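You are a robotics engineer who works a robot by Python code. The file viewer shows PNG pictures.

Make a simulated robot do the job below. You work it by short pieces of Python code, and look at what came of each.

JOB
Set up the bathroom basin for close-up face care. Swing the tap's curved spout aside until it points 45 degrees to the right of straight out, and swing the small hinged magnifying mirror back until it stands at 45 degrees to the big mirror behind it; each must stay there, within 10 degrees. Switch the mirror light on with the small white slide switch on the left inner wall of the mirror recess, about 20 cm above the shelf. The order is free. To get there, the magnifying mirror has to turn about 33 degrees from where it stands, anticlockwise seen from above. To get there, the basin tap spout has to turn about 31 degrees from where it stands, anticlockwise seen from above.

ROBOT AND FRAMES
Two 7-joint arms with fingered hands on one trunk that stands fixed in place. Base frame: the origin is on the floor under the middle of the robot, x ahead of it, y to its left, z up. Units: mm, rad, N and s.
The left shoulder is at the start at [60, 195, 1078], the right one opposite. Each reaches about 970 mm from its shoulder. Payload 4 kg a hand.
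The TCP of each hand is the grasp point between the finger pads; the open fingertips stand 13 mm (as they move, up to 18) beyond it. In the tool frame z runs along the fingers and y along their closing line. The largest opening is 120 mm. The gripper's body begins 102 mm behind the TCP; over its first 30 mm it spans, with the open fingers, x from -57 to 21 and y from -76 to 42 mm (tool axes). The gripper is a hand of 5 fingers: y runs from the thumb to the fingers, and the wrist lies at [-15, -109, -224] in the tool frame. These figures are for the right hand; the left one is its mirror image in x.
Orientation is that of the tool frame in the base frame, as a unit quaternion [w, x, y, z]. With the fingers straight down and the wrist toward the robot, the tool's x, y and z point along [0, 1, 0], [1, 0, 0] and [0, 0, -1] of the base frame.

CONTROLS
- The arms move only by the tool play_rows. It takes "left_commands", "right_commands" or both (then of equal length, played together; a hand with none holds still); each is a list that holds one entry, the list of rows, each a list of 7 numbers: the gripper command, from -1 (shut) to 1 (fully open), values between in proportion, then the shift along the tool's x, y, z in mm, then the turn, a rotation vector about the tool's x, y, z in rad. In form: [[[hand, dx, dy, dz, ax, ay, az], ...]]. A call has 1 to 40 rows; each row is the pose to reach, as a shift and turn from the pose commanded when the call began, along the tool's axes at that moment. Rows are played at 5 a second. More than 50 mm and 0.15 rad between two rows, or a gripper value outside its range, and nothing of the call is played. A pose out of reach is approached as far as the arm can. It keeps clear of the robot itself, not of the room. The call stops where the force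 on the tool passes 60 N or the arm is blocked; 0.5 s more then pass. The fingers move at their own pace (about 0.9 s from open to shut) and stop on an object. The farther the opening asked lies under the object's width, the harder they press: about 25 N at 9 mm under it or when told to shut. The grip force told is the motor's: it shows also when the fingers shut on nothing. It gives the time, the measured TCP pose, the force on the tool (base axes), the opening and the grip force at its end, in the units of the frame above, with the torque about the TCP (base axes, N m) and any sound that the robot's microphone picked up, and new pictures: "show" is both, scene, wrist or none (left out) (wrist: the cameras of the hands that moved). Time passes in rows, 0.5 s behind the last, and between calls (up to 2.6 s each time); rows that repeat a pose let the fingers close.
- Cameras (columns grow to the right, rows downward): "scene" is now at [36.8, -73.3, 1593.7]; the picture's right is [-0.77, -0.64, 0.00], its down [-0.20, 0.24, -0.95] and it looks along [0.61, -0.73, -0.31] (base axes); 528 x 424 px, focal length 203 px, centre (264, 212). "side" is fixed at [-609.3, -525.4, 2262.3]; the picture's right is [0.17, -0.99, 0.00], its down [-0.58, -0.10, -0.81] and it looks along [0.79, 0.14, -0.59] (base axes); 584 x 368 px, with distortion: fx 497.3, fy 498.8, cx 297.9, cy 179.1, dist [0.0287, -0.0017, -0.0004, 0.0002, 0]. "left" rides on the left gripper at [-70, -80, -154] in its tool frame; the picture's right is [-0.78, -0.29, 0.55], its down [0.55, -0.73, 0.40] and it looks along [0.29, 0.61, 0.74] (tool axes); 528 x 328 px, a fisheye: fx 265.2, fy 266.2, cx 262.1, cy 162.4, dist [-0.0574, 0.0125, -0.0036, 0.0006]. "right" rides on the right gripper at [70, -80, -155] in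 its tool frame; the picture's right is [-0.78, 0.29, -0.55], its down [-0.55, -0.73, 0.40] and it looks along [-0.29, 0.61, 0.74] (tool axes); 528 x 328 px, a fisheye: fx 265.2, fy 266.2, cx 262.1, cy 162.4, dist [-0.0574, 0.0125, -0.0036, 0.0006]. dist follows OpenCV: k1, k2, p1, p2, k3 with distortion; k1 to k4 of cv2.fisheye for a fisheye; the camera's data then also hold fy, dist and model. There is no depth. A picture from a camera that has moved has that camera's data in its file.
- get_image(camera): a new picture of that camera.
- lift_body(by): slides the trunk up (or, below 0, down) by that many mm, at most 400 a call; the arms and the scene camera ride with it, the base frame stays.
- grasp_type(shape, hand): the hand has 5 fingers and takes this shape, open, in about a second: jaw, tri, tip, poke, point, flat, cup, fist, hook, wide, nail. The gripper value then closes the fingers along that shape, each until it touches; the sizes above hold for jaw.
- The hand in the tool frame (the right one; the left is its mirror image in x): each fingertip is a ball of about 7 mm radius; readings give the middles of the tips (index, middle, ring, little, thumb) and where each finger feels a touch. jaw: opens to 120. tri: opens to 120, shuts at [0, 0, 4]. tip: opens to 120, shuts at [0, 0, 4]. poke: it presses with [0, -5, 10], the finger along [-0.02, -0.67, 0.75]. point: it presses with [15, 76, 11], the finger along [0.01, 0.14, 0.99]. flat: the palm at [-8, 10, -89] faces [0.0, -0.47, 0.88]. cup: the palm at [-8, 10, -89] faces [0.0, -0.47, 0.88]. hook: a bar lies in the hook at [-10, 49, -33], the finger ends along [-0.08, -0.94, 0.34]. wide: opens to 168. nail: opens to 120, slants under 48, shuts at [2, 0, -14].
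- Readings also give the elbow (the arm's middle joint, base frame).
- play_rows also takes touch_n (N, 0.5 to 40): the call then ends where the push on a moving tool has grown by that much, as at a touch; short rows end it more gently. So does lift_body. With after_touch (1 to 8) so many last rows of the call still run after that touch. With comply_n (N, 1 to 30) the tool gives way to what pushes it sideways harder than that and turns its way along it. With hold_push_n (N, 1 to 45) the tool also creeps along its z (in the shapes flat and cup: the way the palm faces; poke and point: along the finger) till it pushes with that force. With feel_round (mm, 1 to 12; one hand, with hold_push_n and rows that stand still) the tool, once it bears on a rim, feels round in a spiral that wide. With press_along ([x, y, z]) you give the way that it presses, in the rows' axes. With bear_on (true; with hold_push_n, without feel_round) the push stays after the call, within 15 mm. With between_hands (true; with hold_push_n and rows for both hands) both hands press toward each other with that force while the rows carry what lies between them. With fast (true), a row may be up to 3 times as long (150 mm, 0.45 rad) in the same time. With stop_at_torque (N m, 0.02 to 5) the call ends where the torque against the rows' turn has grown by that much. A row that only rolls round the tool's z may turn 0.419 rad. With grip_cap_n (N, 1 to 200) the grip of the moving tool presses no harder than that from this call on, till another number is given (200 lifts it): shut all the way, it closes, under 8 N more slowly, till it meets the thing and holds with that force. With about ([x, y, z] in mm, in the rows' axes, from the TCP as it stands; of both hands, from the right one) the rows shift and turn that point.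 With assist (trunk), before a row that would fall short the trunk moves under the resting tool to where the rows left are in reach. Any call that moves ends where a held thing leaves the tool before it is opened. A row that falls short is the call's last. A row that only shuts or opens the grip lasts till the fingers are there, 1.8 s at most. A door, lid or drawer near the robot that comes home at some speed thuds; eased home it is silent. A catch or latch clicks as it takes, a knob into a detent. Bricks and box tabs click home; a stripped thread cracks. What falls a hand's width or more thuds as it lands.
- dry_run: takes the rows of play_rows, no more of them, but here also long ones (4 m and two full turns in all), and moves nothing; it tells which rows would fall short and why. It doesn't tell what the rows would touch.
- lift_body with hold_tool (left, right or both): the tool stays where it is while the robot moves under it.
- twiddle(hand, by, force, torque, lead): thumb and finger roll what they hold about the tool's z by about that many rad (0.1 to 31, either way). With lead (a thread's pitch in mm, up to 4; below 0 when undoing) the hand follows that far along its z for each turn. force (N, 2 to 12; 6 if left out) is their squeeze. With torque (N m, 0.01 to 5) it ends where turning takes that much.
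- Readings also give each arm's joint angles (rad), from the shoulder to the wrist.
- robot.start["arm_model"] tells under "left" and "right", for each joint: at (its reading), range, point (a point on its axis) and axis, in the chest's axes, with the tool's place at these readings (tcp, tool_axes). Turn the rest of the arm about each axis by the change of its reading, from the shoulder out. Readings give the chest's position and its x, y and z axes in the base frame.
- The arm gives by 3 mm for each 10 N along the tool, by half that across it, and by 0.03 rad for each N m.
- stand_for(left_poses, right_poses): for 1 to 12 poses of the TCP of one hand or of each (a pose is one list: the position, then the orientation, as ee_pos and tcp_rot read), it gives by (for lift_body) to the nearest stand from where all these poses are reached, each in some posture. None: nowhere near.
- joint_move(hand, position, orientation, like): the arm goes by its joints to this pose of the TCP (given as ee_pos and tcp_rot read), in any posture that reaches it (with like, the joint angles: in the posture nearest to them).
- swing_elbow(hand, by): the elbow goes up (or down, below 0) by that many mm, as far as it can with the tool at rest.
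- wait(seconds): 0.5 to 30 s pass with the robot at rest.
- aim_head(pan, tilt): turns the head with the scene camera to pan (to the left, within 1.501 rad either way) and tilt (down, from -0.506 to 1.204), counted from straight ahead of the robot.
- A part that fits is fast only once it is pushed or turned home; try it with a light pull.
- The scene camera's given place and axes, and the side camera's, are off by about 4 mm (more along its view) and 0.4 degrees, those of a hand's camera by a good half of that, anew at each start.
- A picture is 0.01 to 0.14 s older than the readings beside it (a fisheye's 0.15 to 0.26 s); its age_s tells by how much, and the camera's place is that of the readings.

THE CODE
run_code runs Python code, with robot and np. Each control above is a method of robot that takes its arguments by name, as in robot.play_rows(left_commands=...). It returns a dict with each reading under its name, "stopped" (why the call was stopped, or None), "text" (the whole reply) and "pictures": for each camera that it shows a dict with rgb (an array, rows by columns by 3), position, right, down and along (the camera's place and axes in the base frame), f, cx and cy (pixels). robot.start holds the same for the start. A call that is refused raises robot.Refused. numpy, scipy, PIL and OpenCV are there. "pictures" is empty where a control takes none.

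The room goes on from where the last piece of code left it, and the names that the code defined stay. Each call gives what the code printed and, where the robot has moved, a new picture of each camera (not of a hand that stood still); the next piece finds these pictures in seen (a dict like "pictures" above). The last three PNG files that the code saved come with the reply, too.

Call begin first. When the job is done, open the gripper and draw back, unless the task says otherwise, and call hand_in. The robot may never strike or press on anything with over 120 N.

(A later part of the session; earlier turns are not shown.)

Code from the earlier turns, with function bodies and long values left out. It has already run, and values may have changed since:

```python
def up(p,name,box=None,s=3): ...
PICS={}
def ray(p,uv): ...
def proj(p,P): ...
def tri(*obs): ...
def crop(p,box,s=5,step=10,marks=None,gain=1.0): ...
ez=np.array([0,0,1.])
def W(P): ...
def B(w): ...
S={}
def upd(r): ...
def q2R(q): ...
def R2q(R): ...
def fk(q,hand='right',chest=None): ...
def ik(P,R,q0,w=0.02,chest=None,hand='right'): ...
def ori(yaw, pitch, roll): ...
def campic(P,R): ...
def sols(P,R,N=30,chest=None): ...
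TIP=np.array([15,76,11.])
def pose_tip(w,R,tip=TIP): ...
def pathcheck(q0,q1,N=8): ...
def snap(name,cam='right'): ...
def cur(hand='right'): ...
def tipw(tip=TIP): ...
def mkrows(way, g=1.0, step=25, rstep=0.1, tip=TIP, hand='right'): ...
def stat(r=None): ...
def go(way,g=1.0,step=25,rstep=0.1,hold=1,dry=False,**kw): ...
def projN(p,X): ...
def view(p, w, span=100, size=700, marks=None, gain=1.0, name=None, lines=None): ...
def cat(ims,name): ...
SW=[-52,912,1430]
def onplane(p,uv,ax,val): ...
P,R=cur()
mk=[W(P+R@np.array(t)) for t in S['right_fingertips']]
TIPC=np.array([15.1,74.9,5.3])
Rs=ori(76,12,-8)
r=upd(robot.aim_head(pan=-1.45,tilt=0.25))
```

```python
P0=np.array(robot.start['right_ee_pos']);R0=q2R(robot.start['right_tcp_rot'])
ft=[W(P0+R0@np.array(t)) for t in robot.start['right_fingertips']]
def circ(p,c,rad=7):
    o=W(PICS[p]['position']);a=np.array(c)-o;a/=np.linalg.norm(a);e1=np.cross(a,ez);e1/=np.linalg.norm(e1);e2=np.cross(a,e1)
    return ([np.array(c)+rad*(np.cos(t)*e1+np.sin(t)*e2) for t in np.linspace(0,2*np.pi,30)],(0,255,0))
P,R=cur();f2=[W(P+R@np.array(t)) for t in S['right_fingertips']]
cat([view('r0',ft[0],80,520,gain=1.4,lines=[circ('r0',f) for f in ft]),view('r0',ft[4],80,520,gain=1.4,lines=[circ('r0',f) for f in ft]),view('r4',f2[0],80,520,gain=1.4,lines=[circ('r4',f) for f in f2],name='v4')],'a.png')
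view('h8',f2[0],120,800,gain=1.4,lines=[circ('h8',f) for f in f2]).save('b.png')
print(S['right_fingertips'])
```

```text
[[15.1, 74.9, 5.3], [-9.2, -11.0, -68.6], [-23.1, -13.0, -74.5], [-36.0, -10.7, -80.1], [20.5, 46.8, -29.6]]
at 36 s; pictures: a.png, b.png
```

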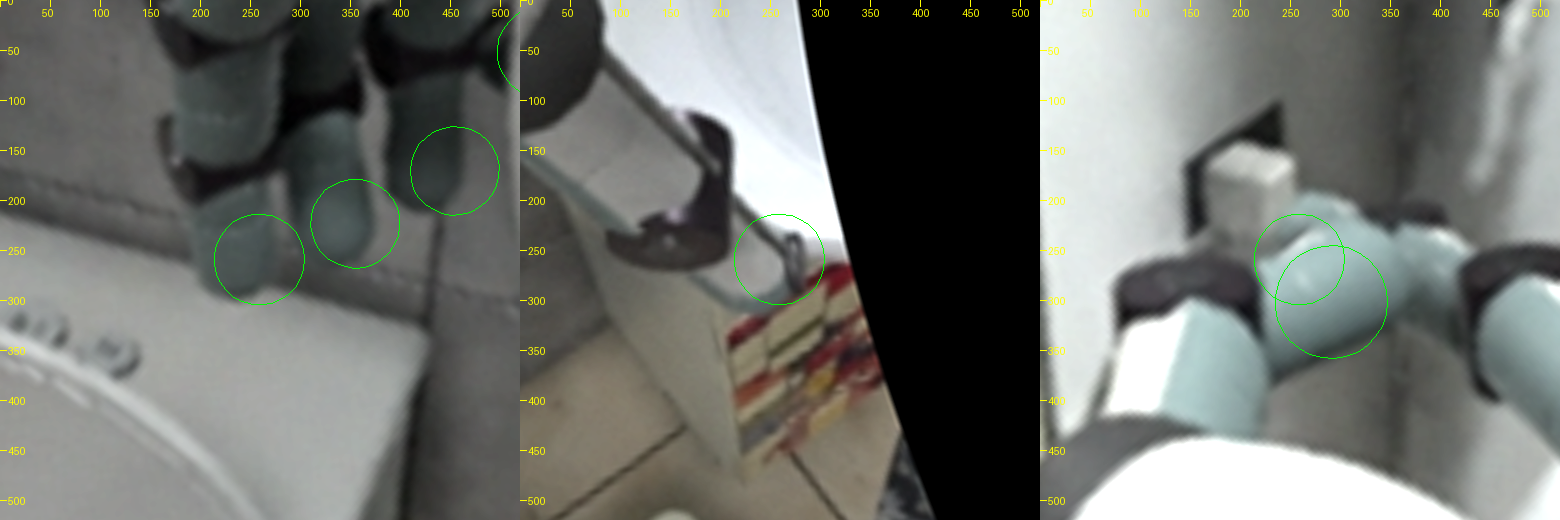

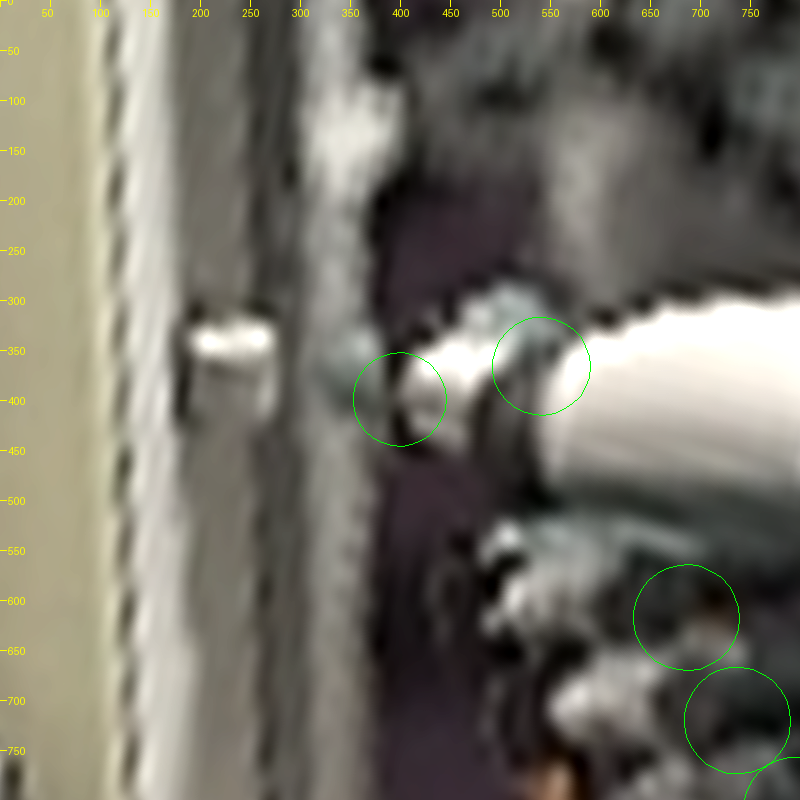

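```python
r=go([([-38,888,1417],Rs)],step=10,touch_n=3)
r=go([([-62,888,1417],Rs)],step=1.5,touch_n=2,hold=0)
print(r['text'])
```

```text
stop: None | tip [ -36.9  888.4 1416.5] F [-0.3 -0.3  0.5] q [-1.279, -0.716, -1.253, 1.408, 2.339, -0.518, -1.864] elb [ 332.  375. 1339.]
   right joints allow a turn about the tool's z of [1.396, -0.873]
stop: stopped in row 14 (right hand): the force on the tool changed by as much as was asked; the commanded pose now lies on the row's line, as far along as the tool got | tip [ -53.   888.1 1418.1] F [2.3 0.6 0.1] q [-1.306, -0.689, -1.276, 1.41, 2.321, -0.503, -1.827] elb [ 322.  375. 1346.]
   right_touch [[15.2, 74.1, 9.3], None, None, None, None]
   right joints allow a turn about the tool's z of [1.396, -0.873]
   stopped in row 14 (right hand) the force on the tool changed by as much as was asked; the commanded pose now lies on the row's line, as far along as the tool got
time_s: 40.3
left_ee_pos: [456.4, 193.8, 1393.2]
left_tcp_rot: [-0.001, 0.708, 0.706, 0.0]
left_wrist_force: [-0.3, -1.0, 0.0]
left_moment: [0.02, 0.0, 0.0]
left_width: 119.6
left_grasp_force: 0.1
left_shape: jaw
left_fingertips: [[-5.9, 66.9, 5.2], [11.7, 66.6, 4.7], [28.1, 68.1, 0.7], [43.1, 69.1, -17.5], [0.5, -66.5, 2.3]]
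left_joint angles: [-0.218, -0.222, 0.335, 1.751, -0.552, 1.213, 0.536]
left_elbow: [16.1, 313.2, 1488.3]
right_ee_pos: [621.0, -528.2, 1414.4]
right_tcp_rot: [-0.207, 0.762, 0.156, 0.593]
right_wrist_force: [-1.2, -2.1, 0.1]
right_moment: [0.05, -0.02, -0.11]
right_width: 114.2
right_grasp_force: 0.0
right_shape: point
right_fingertips: [[13.8, 76.6, 4.8], [-9.2, -11.0, -68.6], [-23.1, -13.0, -74.5], [-36.0, -10.7, -80.1], [20.5, 46.8, -29.6]]
right_touch: [[15.2, 74.1, 9.3], -, -, -, -]
right_joint angles: [-1.306, -0.689, -1.276, 1.41, 2.321, -0.503, -1.827]
right_elbow: [37.3, -493.1, 1345.9]
right joints allow a turn about the tool's z of: [1.396, -0.873]
trunk travel left (down, up): [-580.0, 10.0]
chest position: [4.2, -2.2, 1159.3]
chest axes: [[1.0, 0.0001, -0.0041], [-0.0001, 1.0, 0.0016], [0.0041, -0.0016, 1.0]]
head pan, tilt: [-1.449, 0.251]
stopped in row 14 (right hand): the force on the tool changed by as much as was asked; the commanded pose now lies on the row's line, as far along as the tool got
at 40 s; pictures: scene, right, side
```

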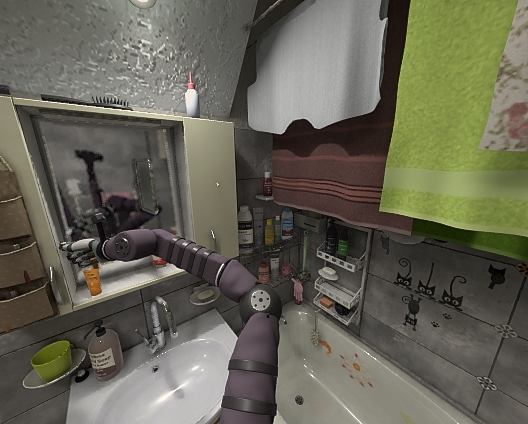

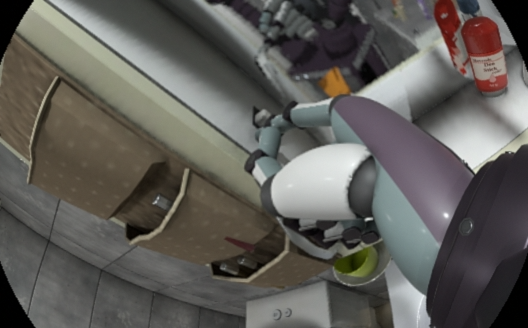

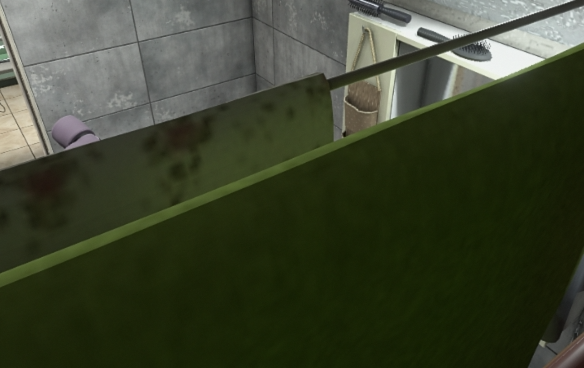

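```python
r=go([([-49.5,888,1417],Rs)],step=2);print(S['right_fingertips'][0])
r=go([([-50,912,1417],Rs)],step=1.5,touch_n=2,hold=0);print(S['right_fingertips'][0])
snap('r5');snap('h9','scene')
P,R=cur();f2=[W(P+R@np.array(t)) for t in S['right_fingertips']]
cat([view('r5',SW,100,gain=1.4,lines=[circ('r5',f2[0])]),view('h9',SW,150,gain=1.4,lines=[circ('h9',f2[0])])],'a.png')
```

```text
stop: None | tip [ -49.4  888.  1417.5] F [ 0.8  0.4 -0.1] q [-1.309, -0.707, -1.269, 1.403, 2.328, -0.52, -1.841] elb [ 323.  379. 1342.]
   right_touch [[16.7, 71.0, 10.9], None, None, None, None]
   right joints allow a turn about the tool's z of [1.396, -0.873]
[14.7, 73.1, 5.3]
stop: None | tip [ -50.2  912.2 1416. ] F [ 1.  -0.4  0.3] q [-1.405, -0.717, -1.333, 1.314, 2.318, -0.539, -1.876] elb [ 312.  397. 1334.]
   right joints allow a turn about the tool's z of [1.222, -0.873]
   heard click
[14.8, 76.3, 4.0]
at 45 s; pictures: scene, right, side, a.png
```

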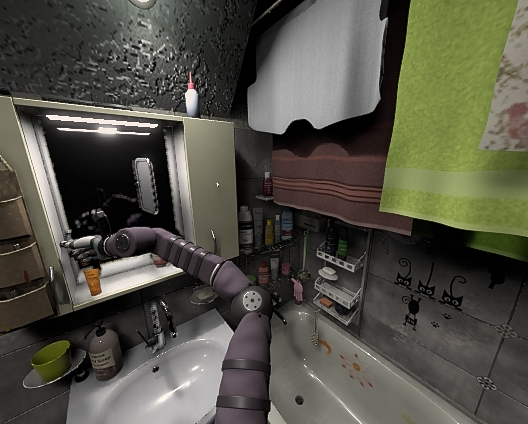

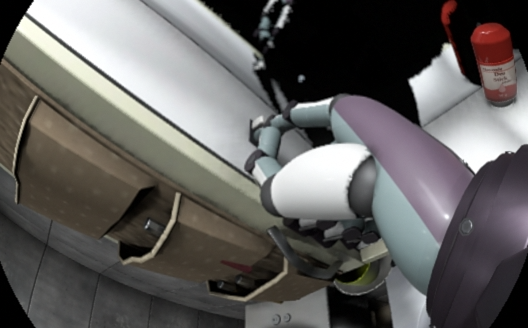

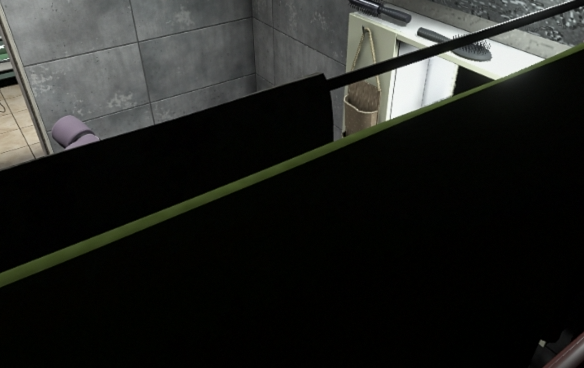

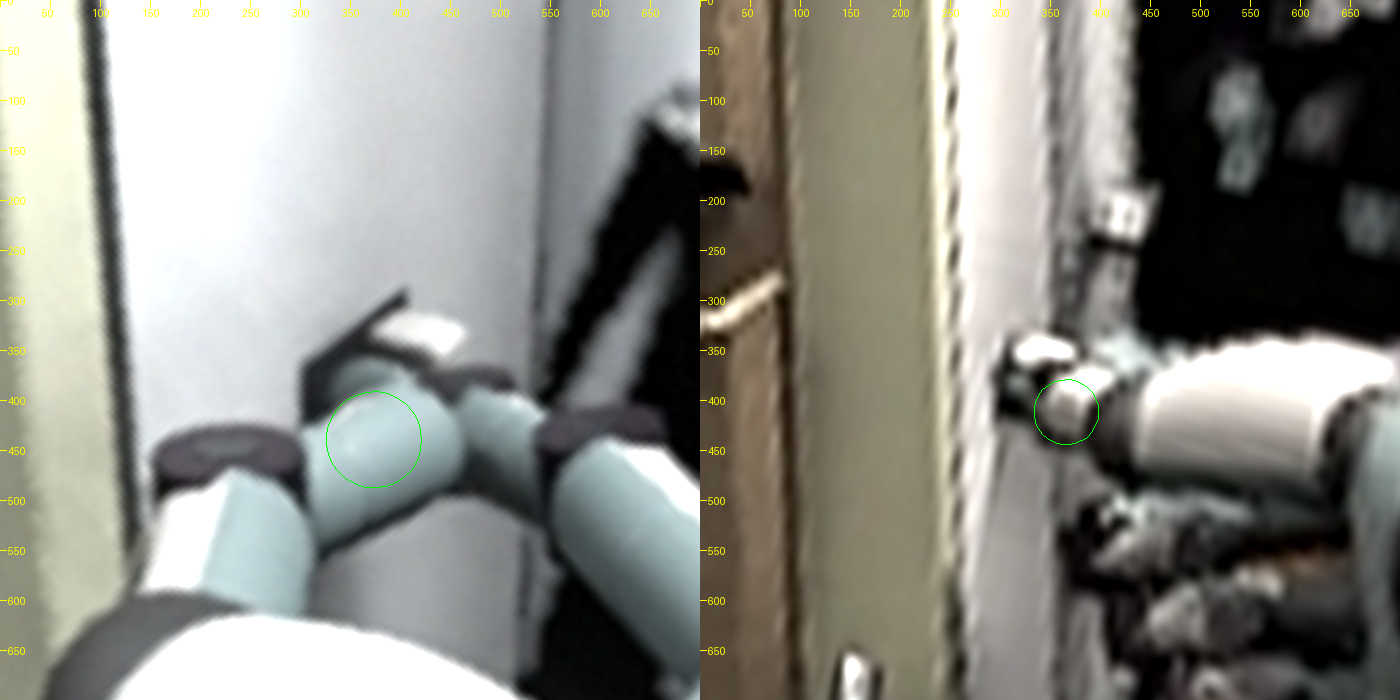

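```python
r=go([([-44,903,1418],Rs),([-20,895,1425],None),([30,905,1450],None),([35,917,1453],ori(78,0,0))],step=8,touch_n=4)
snap('r6');r=upd(robot.aim_head(pan=-0.785,tilt=0.0));PICS['h10']=r['pictures']['scene']
cat([view('r6',SW,90,gain=1.0),view('r3',SW,90,gain=1.4)],'a.png')
```

```text
stop: None | tip [  37.1  916.6 1454.9] F [ 0.  -1.   0.8] q [-1.381, -1.028, -1.122, 1.292, 2.347, -0.511, -2.18] elb [ 354.  408. 1241.]
   right joints allow a turn about the tool's z of [1.222, -0.524]
at 52 s; pictures: scene, right, side, a.png
```

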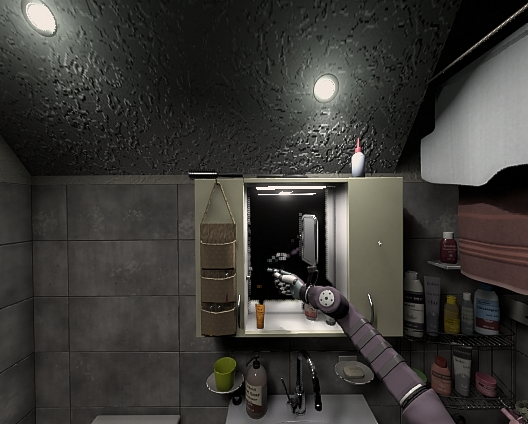

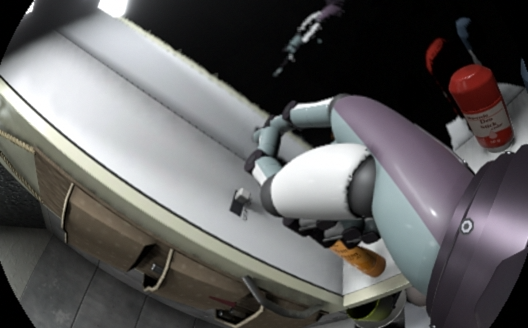

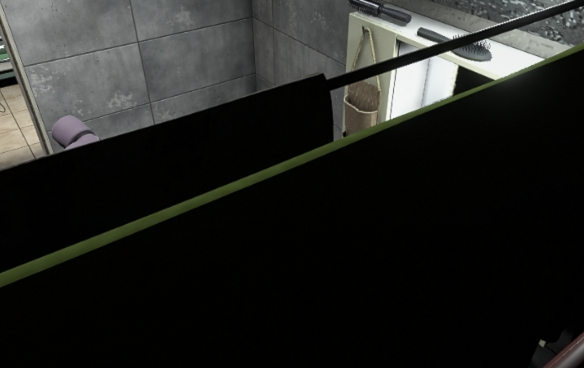

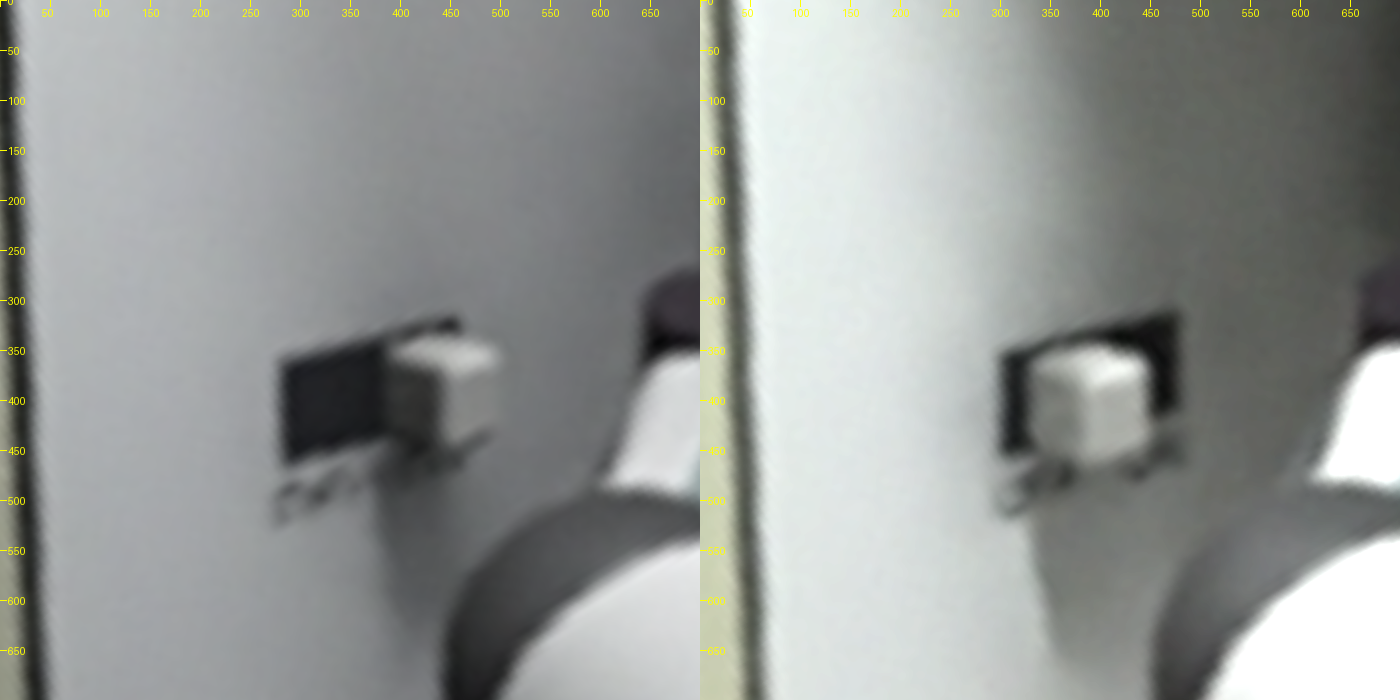

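```python
way=[([70,790,1470],ori(65,0,0)),([90,770,1530],ori(20,0,0))]
go(way,dry=True)
r=go(way,step=20)
snap('r7');snap('h11','scene');print(W(PICS['r7']['position']))
MM=[200,900,1590]
cat([view('r7',MM,300,name='v7'),view('h11',MM,300,name='vh11')],'a.png')
```

```text
every row is in reach
right fingertips at the last pose, as now bent (base frame): [[481.0, -606.0, 1528.0], [451.0, -497.0, 1504.0], [446.0, -493.0, 1489.0], [441.0, -492.0, 1477.0], [462.0, -565.0, 1533.0]]
stop: None | tip [  86.8  768.5 1528.5] F [0.1 0.7 0.6] q [1.7, -0.815, 0.67, 1.878, 2.875, -0.042, -0.981] elb [ -31.  129. 1485.]
   right joints allow a turn about the tool's z of [4.712, -0.873]
[  -3.889  565.898 1581.6  ]
at 56 s; pictures: scene, right, side, a.png
```

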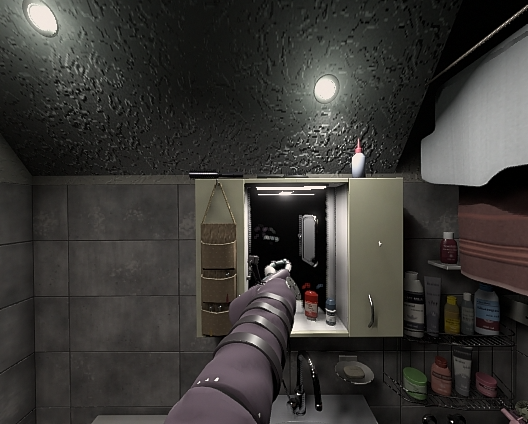

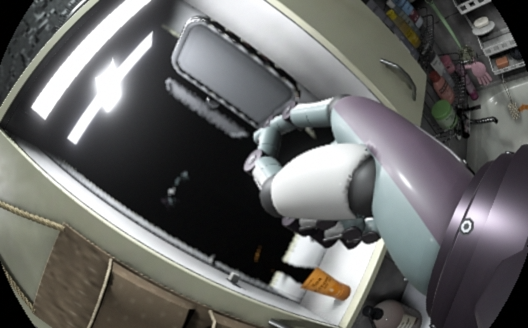

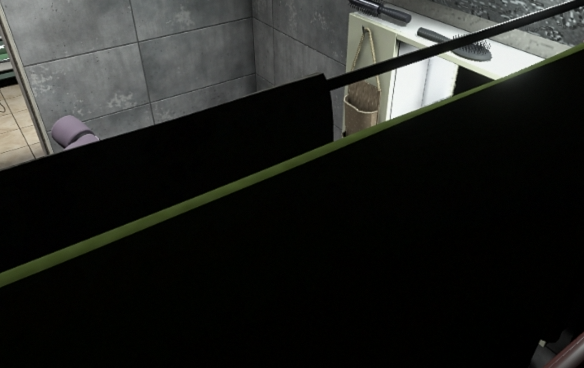

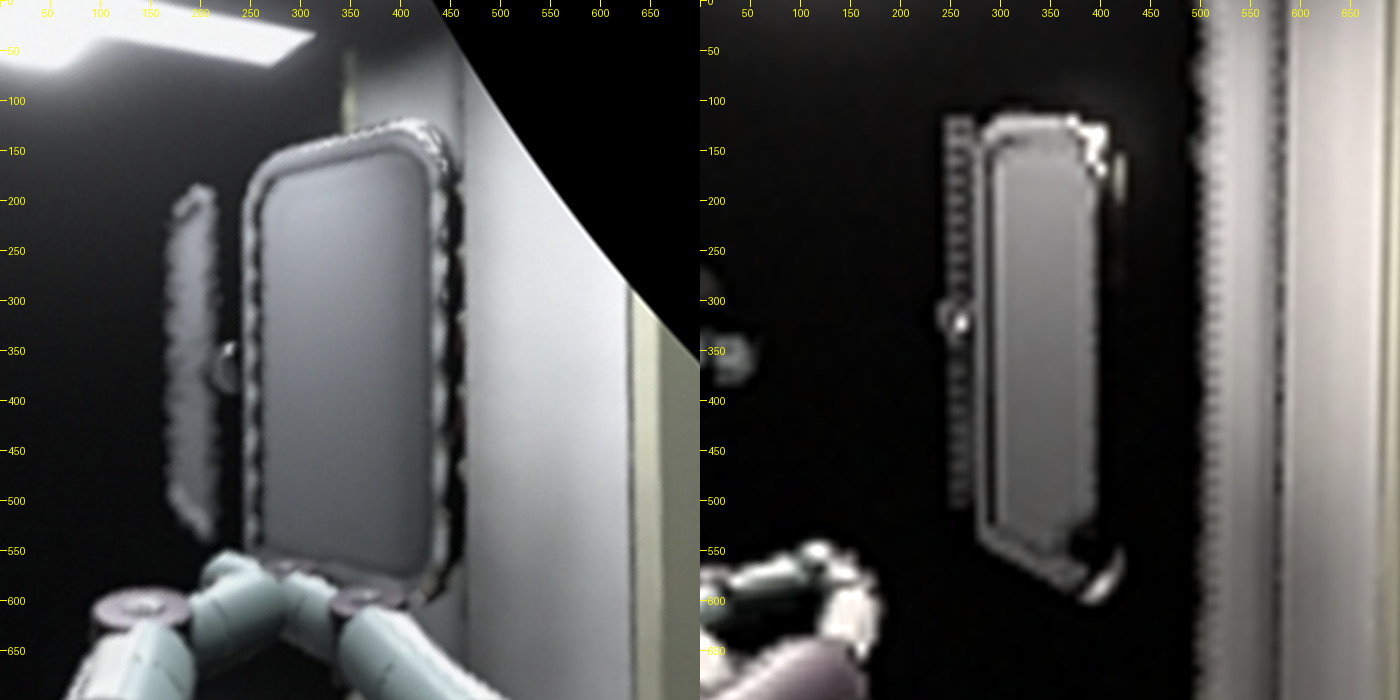

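```python
r=go([([150,770,1560],ori(37,-10,0))],step=20)
snap('r8');print(W(PICS['r8']['position']))
r=go([([240,760,1560],ori(50,-10,0))],step=20)
snap('r9');print(W(PICS['r9']['position']))
cat([view('r8',MM,300,name='v8'),view('r9',MM,300,name='v9')],'a.png')
```

```text
stop: None | tip [ 150.7  770.1 1560.4] F [ 0.2 -0.5  0.3] q [1.094, -0.539, 0.173, 1.854, 2.328, 0.229, -0.763] elb [ 126.  123. 1506.]
   right joints allow a turn about the tool's z of [5.236, -2.967]
[ 126.077  544.967 1585.3  ]
stop: None | tip [ 240.4  761.9 1557.6] F [-0.1  1.6 -0.3] q [0.55, -0.51, -0.349, 1.667, 1.318, 0.415, 0.03] elb [ 223.  126. 1485.]
   right joints allow a turn about the tool's z of [0.0, 0.0]
[ 269.973  536.835 1583.4  ]
at 59 s; pictures: scene, right, side, a.png
```

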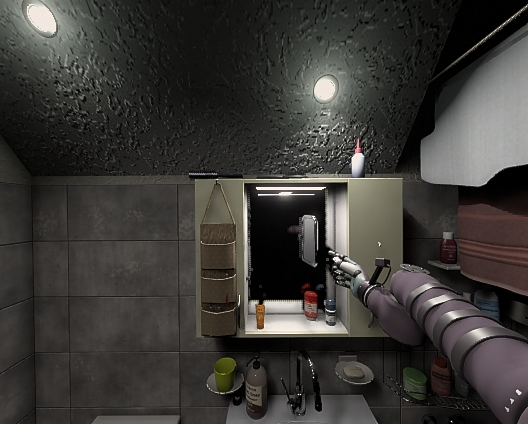

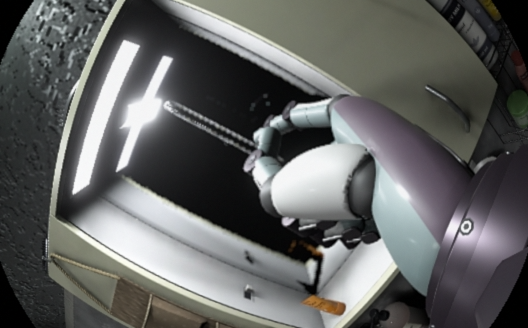

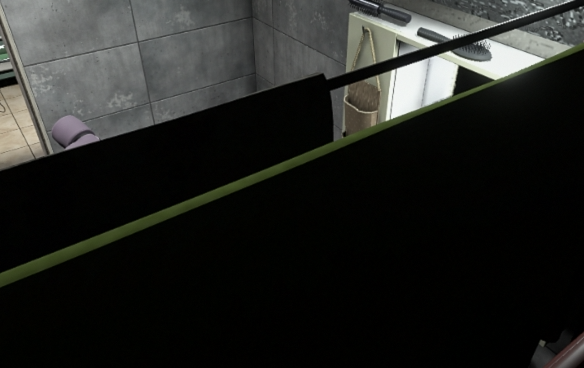

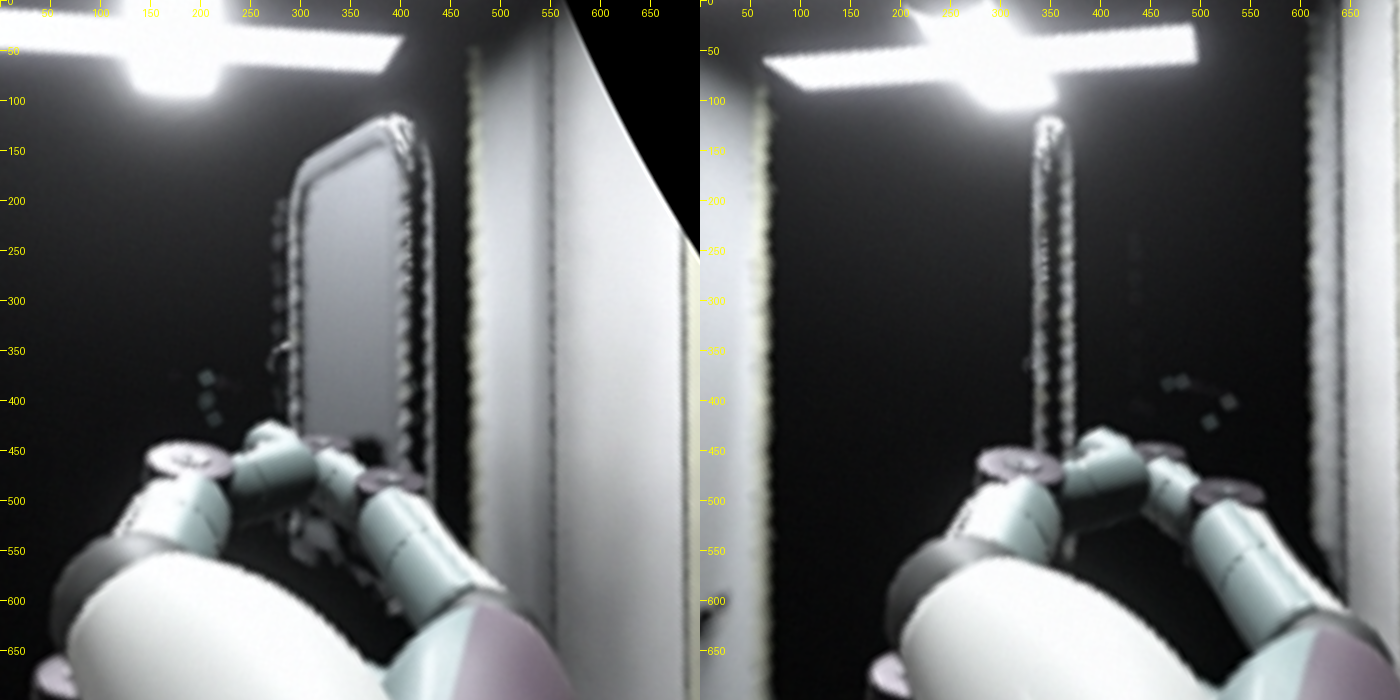

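```python
def tri2(*obs):
    A=np.zeros((2,2));b=np.zeros(2);L=[]
    for p,uv in obs:
        o,d=ray(PICS[p],uv);o=W(o)[:2];d=W(d)[:2];d/=np.linalg.norm(d);M=np.eye(2)-np.outer(d,d);A+=M;b+=M@o;L.append((o,d))
    X=np.linalg.solve(A,b);return X.round(1),[round(float(d[0]*(X-o)[1]-d[1]*(X-o)[0]),1) for o,d in L]
print('glass near',tri2(('v7',(432,350)),('v8',(398,350)),('v9',(337,350))))
print('glass far',tri2(('v7',(264,350)),('v8',(304,350)),('v9',(340,350))))
print('rim near ctr',tri2(('v7',(453,350)),('v8',(417,350)),('v9',(354,350))))
print('rim far left',tri2(('v7',(243,350)),('v8',(289,350)),('v9',(336,350))))
print('hinge',tri2(('v7',(232,368)),('v8',(286,360)),('v9',(350,360))))
print('head',tri2(('v7',(432,350)),('vh11',(395,350)),('v9',(337,350))),tri2(('v7',(264,350)),('vh11',(296,350)),('v9',(340,350))))
print(W(tri(('v7',(412,119)),('v8',(393,115)),('v9',(350,116)))[0]))
```

```text
glass near (array([206.1, 847.7]), [-0.8, 1.3, -0.7])
glass far (array([186.2, 952.2]), [-1.2, 2.0, -1.0])
rim near ctr (array([212.8, 844. ]), [-0.5, 0.8, -0.4])
rim far left (array([181.2, 965.4]), [-0.9, 1.5, -0.8])
hinge (array([183.8, 985.9]), [-0.1, 0.1, -0.1])
head (array([206. , 847.8]), [-0.7, 1.2, -0.6]) (array([185.7, 952.2]), [-0.7, 1.1, -0.5])
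[ 207.977  863.322 1680.821]
at 59 s; pictures: none, as the robot has not moved
```

```python
H=np.array([188,968.])
def arc(a,r=108,off=13,z=1580,H=H):
    a=np.radians(a);p=H+r*np.array([np.sin(a),-np.cos(a)])-off*np.array([np.cos(a),np.sin(a)]);return [p[0],p[1],z]
Rm=ori(-6,-5,0)
way=[([160,770,1575],Rm),([165,820,1580],None),(arc(0),None)]
go(way,dry=True)
r=go(way[:1],step=20)
r=go(way[1:],step=10,touch_n=3)
snap('r10');snap('h12','scene');print(W(PICS['r10']['position']))
cat([view('r10',MM,300),view('h12',MM,400)],'a.png')
```

```text
every row is in reach
right fingertips at the last pose, as now bent (base frame): [[483.0, -730.0, 1580.0], [506.0, -621.0, 1550.0], [504.0, -617.0, 1535.0], [501.0, -614.0, 1523.0], [484.0, -685.0, 1583.0]]
stop: None | tip [ 159.6  768.8 1577. ] F [-0.1 -0.3  0. ] q [0.414, -0.065, 0.365, 1.426, 1.19, -1.415, -0.115] elb [ 166.  274. 1493.]
   right joints allow a turn about the tool's z of [6.283, -5.934]
stop: None | tip [ 175.   862.2 1579.3] F [-0.3 -0.1  0. ] q [0.454, 0.15, 0.319, 1.105, 1.162, -1.272, -0.185] elb [ 138.  340. 1472.]
   right joints allow a turn about the tool's z of [1.92, -3.84]
[   4.95   716.723 1619.2  ]
at 66 s; pictures: scene, right, side, a.png
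```

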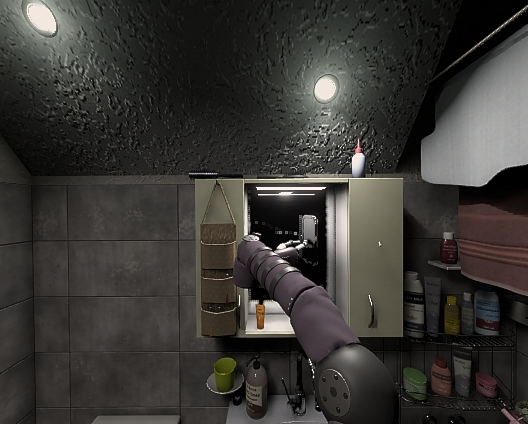

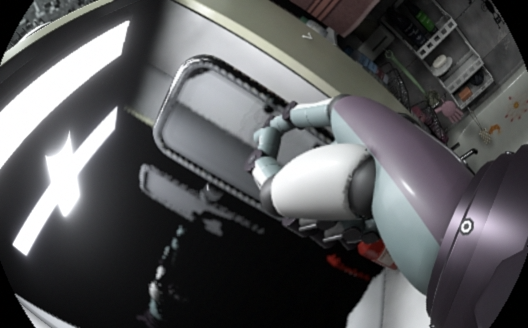

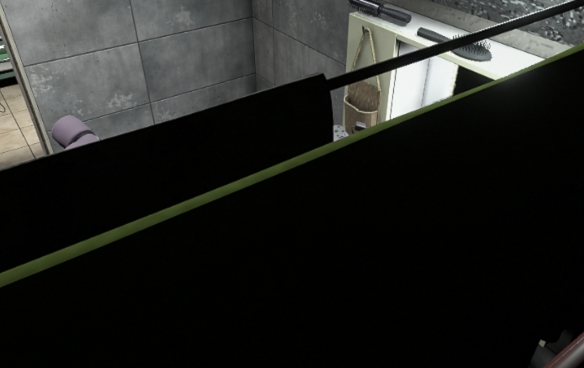

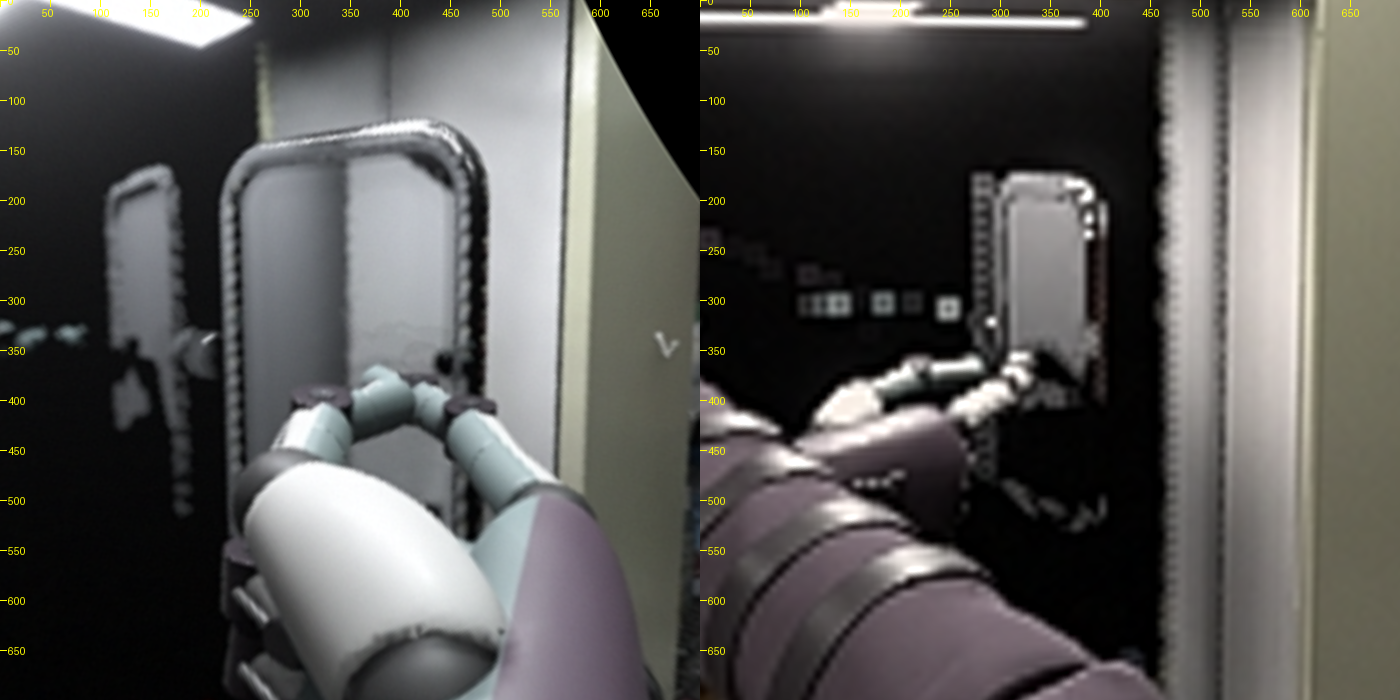

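```python
r=go([(arc(a),Rm) for a in np.arange(2,31,2)],step=5,touch_n=5)
print(S['right_fingertips'][0])
snap('r11');snap('h13','scene')
def plate(a,H=H,off=7):
    return [arc(a,r,off,z,H) for r,z in[(15,1510),(15,1665),(121,1665),(121,1510),(15,1510)]]
cat([view('r11',MM,300,lines=[(plate(30),(0,255,0))]),view('h13',MM,300,lines=[(plate(30),(0,255,0))])],'a.png')
```

```text
stop: None | tip [ 230.9  866.1 1578.6] F [0.1 0.5 0.3] q [0.539, 0.093, 0.262, 1.119, 1.236, -1.141, -0.178] elb [ 152.  327. 1475.]
   right_touch [[11.1, 83.4, 8.7], None, None, None, None]
   right joints allow a turn about the tool's z of [1.745, -4.014]
[14.0, 76.2, 3.7]
at 70 s; pictures: scene, right, side, a.png
```

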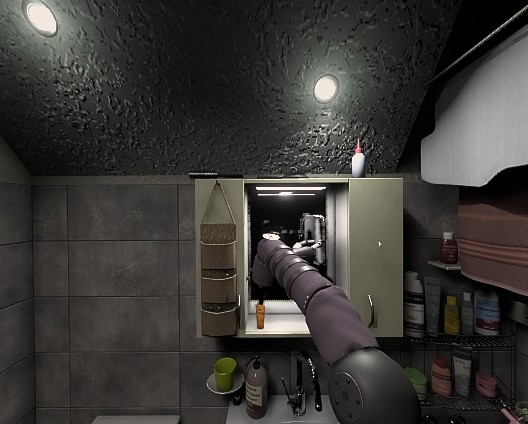

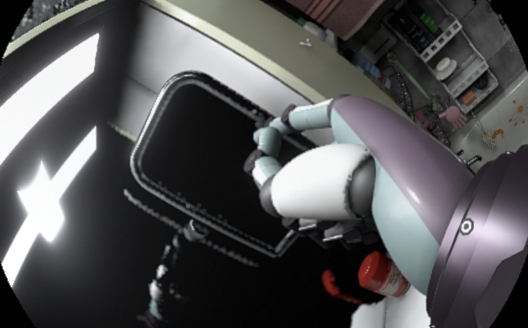

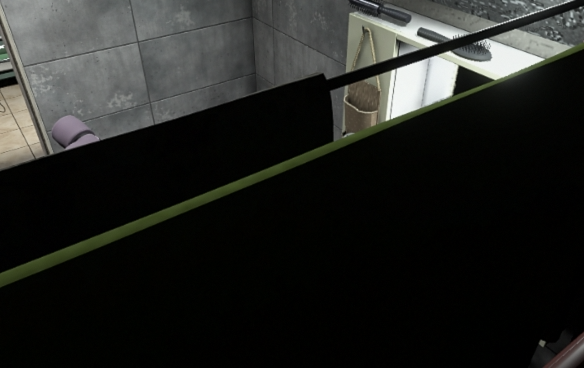

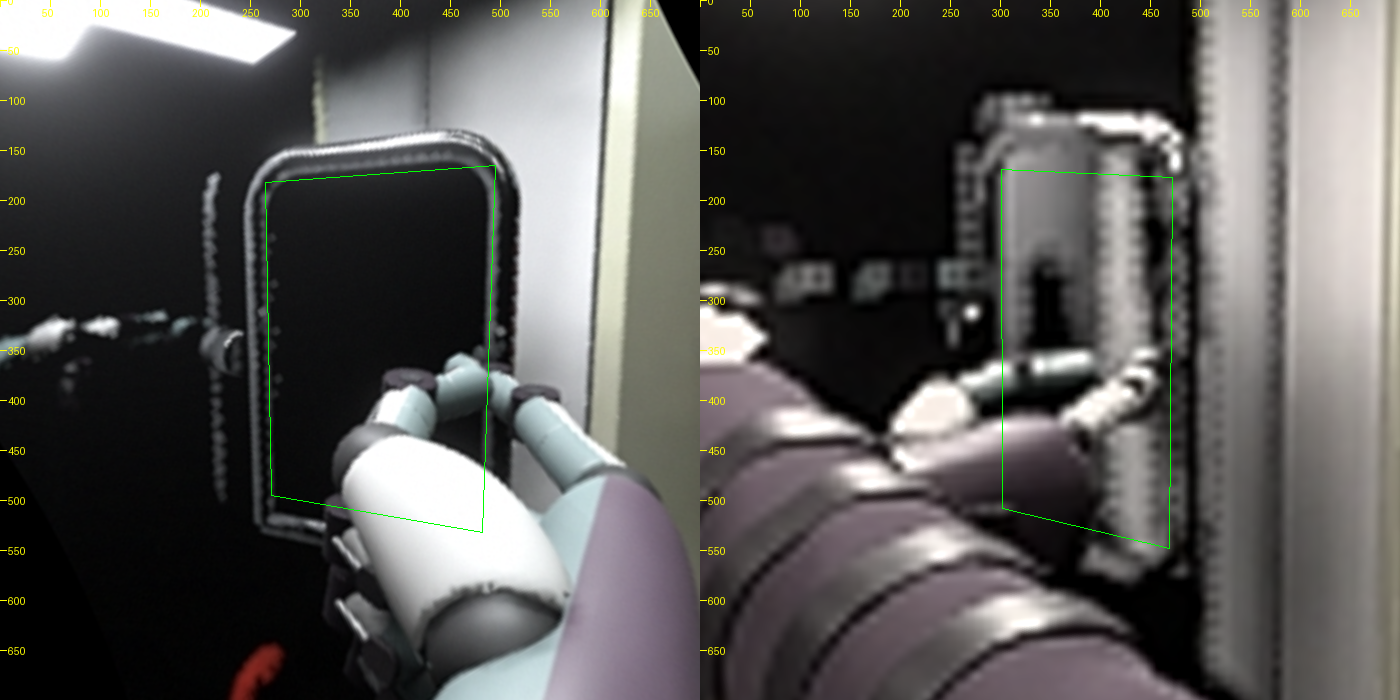

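```python
r=go([(arc(a),Rm) for a in np.arange(31,45.1,1)],step=5,touch_n=5)
snap('r12')
t=tipw()
r=go([(t+[-15,-15,0],Rm),([190,800,1570],None)],step=8)
snap('r13');snap('h14','scene')
cat([view('r12',MM,330,lines=[(plate(45),(0,255,0))]),view('r13',MM,330,name='v13',lines=[(plate(45),(0,255,0))])],'a.png')
```

```text
stop: None | tip [ 255.   882.5 1581.7] F [ 0.5 -0.4  0.5] q [0.578, 0.119, 0.232, 1.058, 1.26, -1.068, -0.201] elb [ 154.  336. 1471.]
   right_touch [[11.4, 80.9, 9.5], None, None, None, None]
   right joints allow a turn about the tool's z of [6.283, -4.189]
stop: None | tip [ 189.  800. 1571.] F [-0.4 -0.5  0.1] q [0.459, -0.042, 0.304, 1.379, 1.196, -1.306, -0.093] elb [ 163.  281. 1492.]
   right joints allow a turn about the tool's z of [1.92, -5.585]
at 76 s; pictures: scene, right, side, a.png
```

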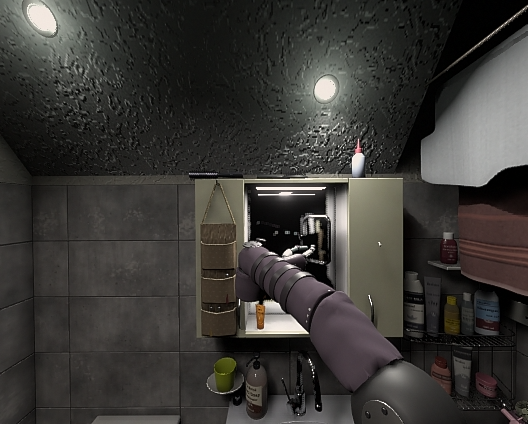

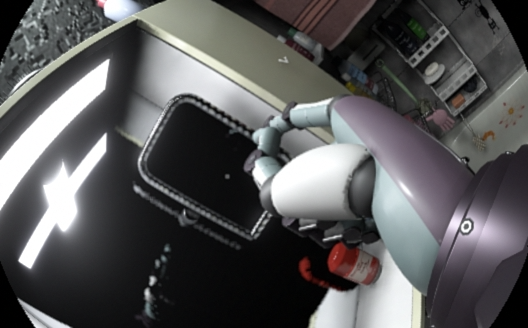

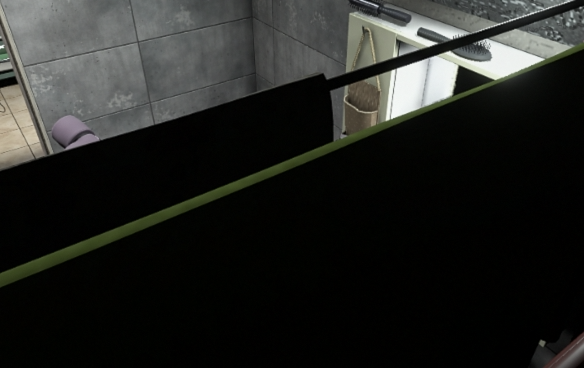

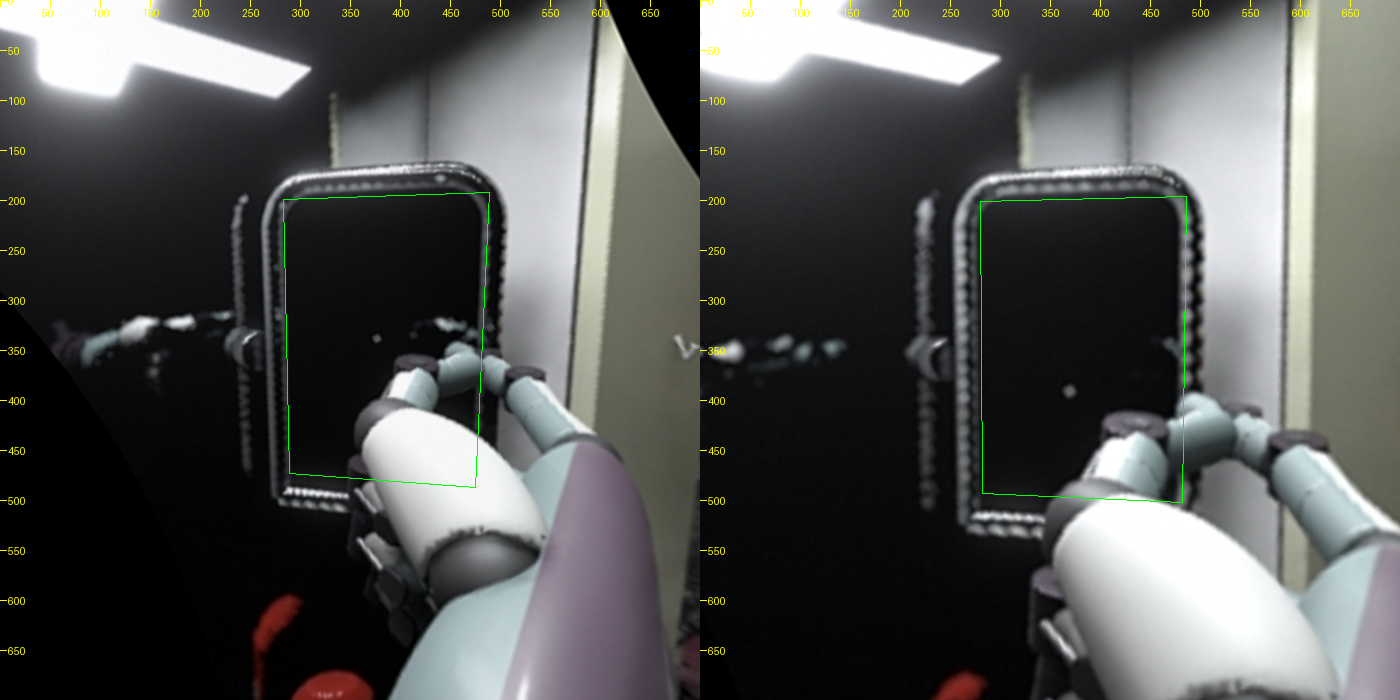

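```python
r=go([([200,770,1560],ori(20,-8,0)),([280,760,1550],ori(55,-10,0))],step=20)
snap('r14');snap('h15','scene');print(W(PICS['r14']['position']))
cat([view('r14',MM,300,name='v14',gain=1.3,lines=[(plate(45),(0,255,0))]),view('h15',MM,300,name='vh15',gain=1.3,lines=[(plate(45),(0,255,0))])],'a.png')
cat([view('r13',MM,330,gain=1.5),view('r14',MM,300,gain=1.5)],'b.png')
```

```text
stop: None | tip [ 279.2  759.9 1547. ] F [-0.5 -0.5  0.3] q [0.201, -0.571, -0.611, 1.593, 0.997, 0.475, 0.185] elb [ 279.  134. 1455.]
   right joints allow a turn about the tool's z of [1.745, -4.189]
[ 328.239  538.391 1573.5  ]
at 79 s; pictures: scene, right, side, a.png, b.png
```

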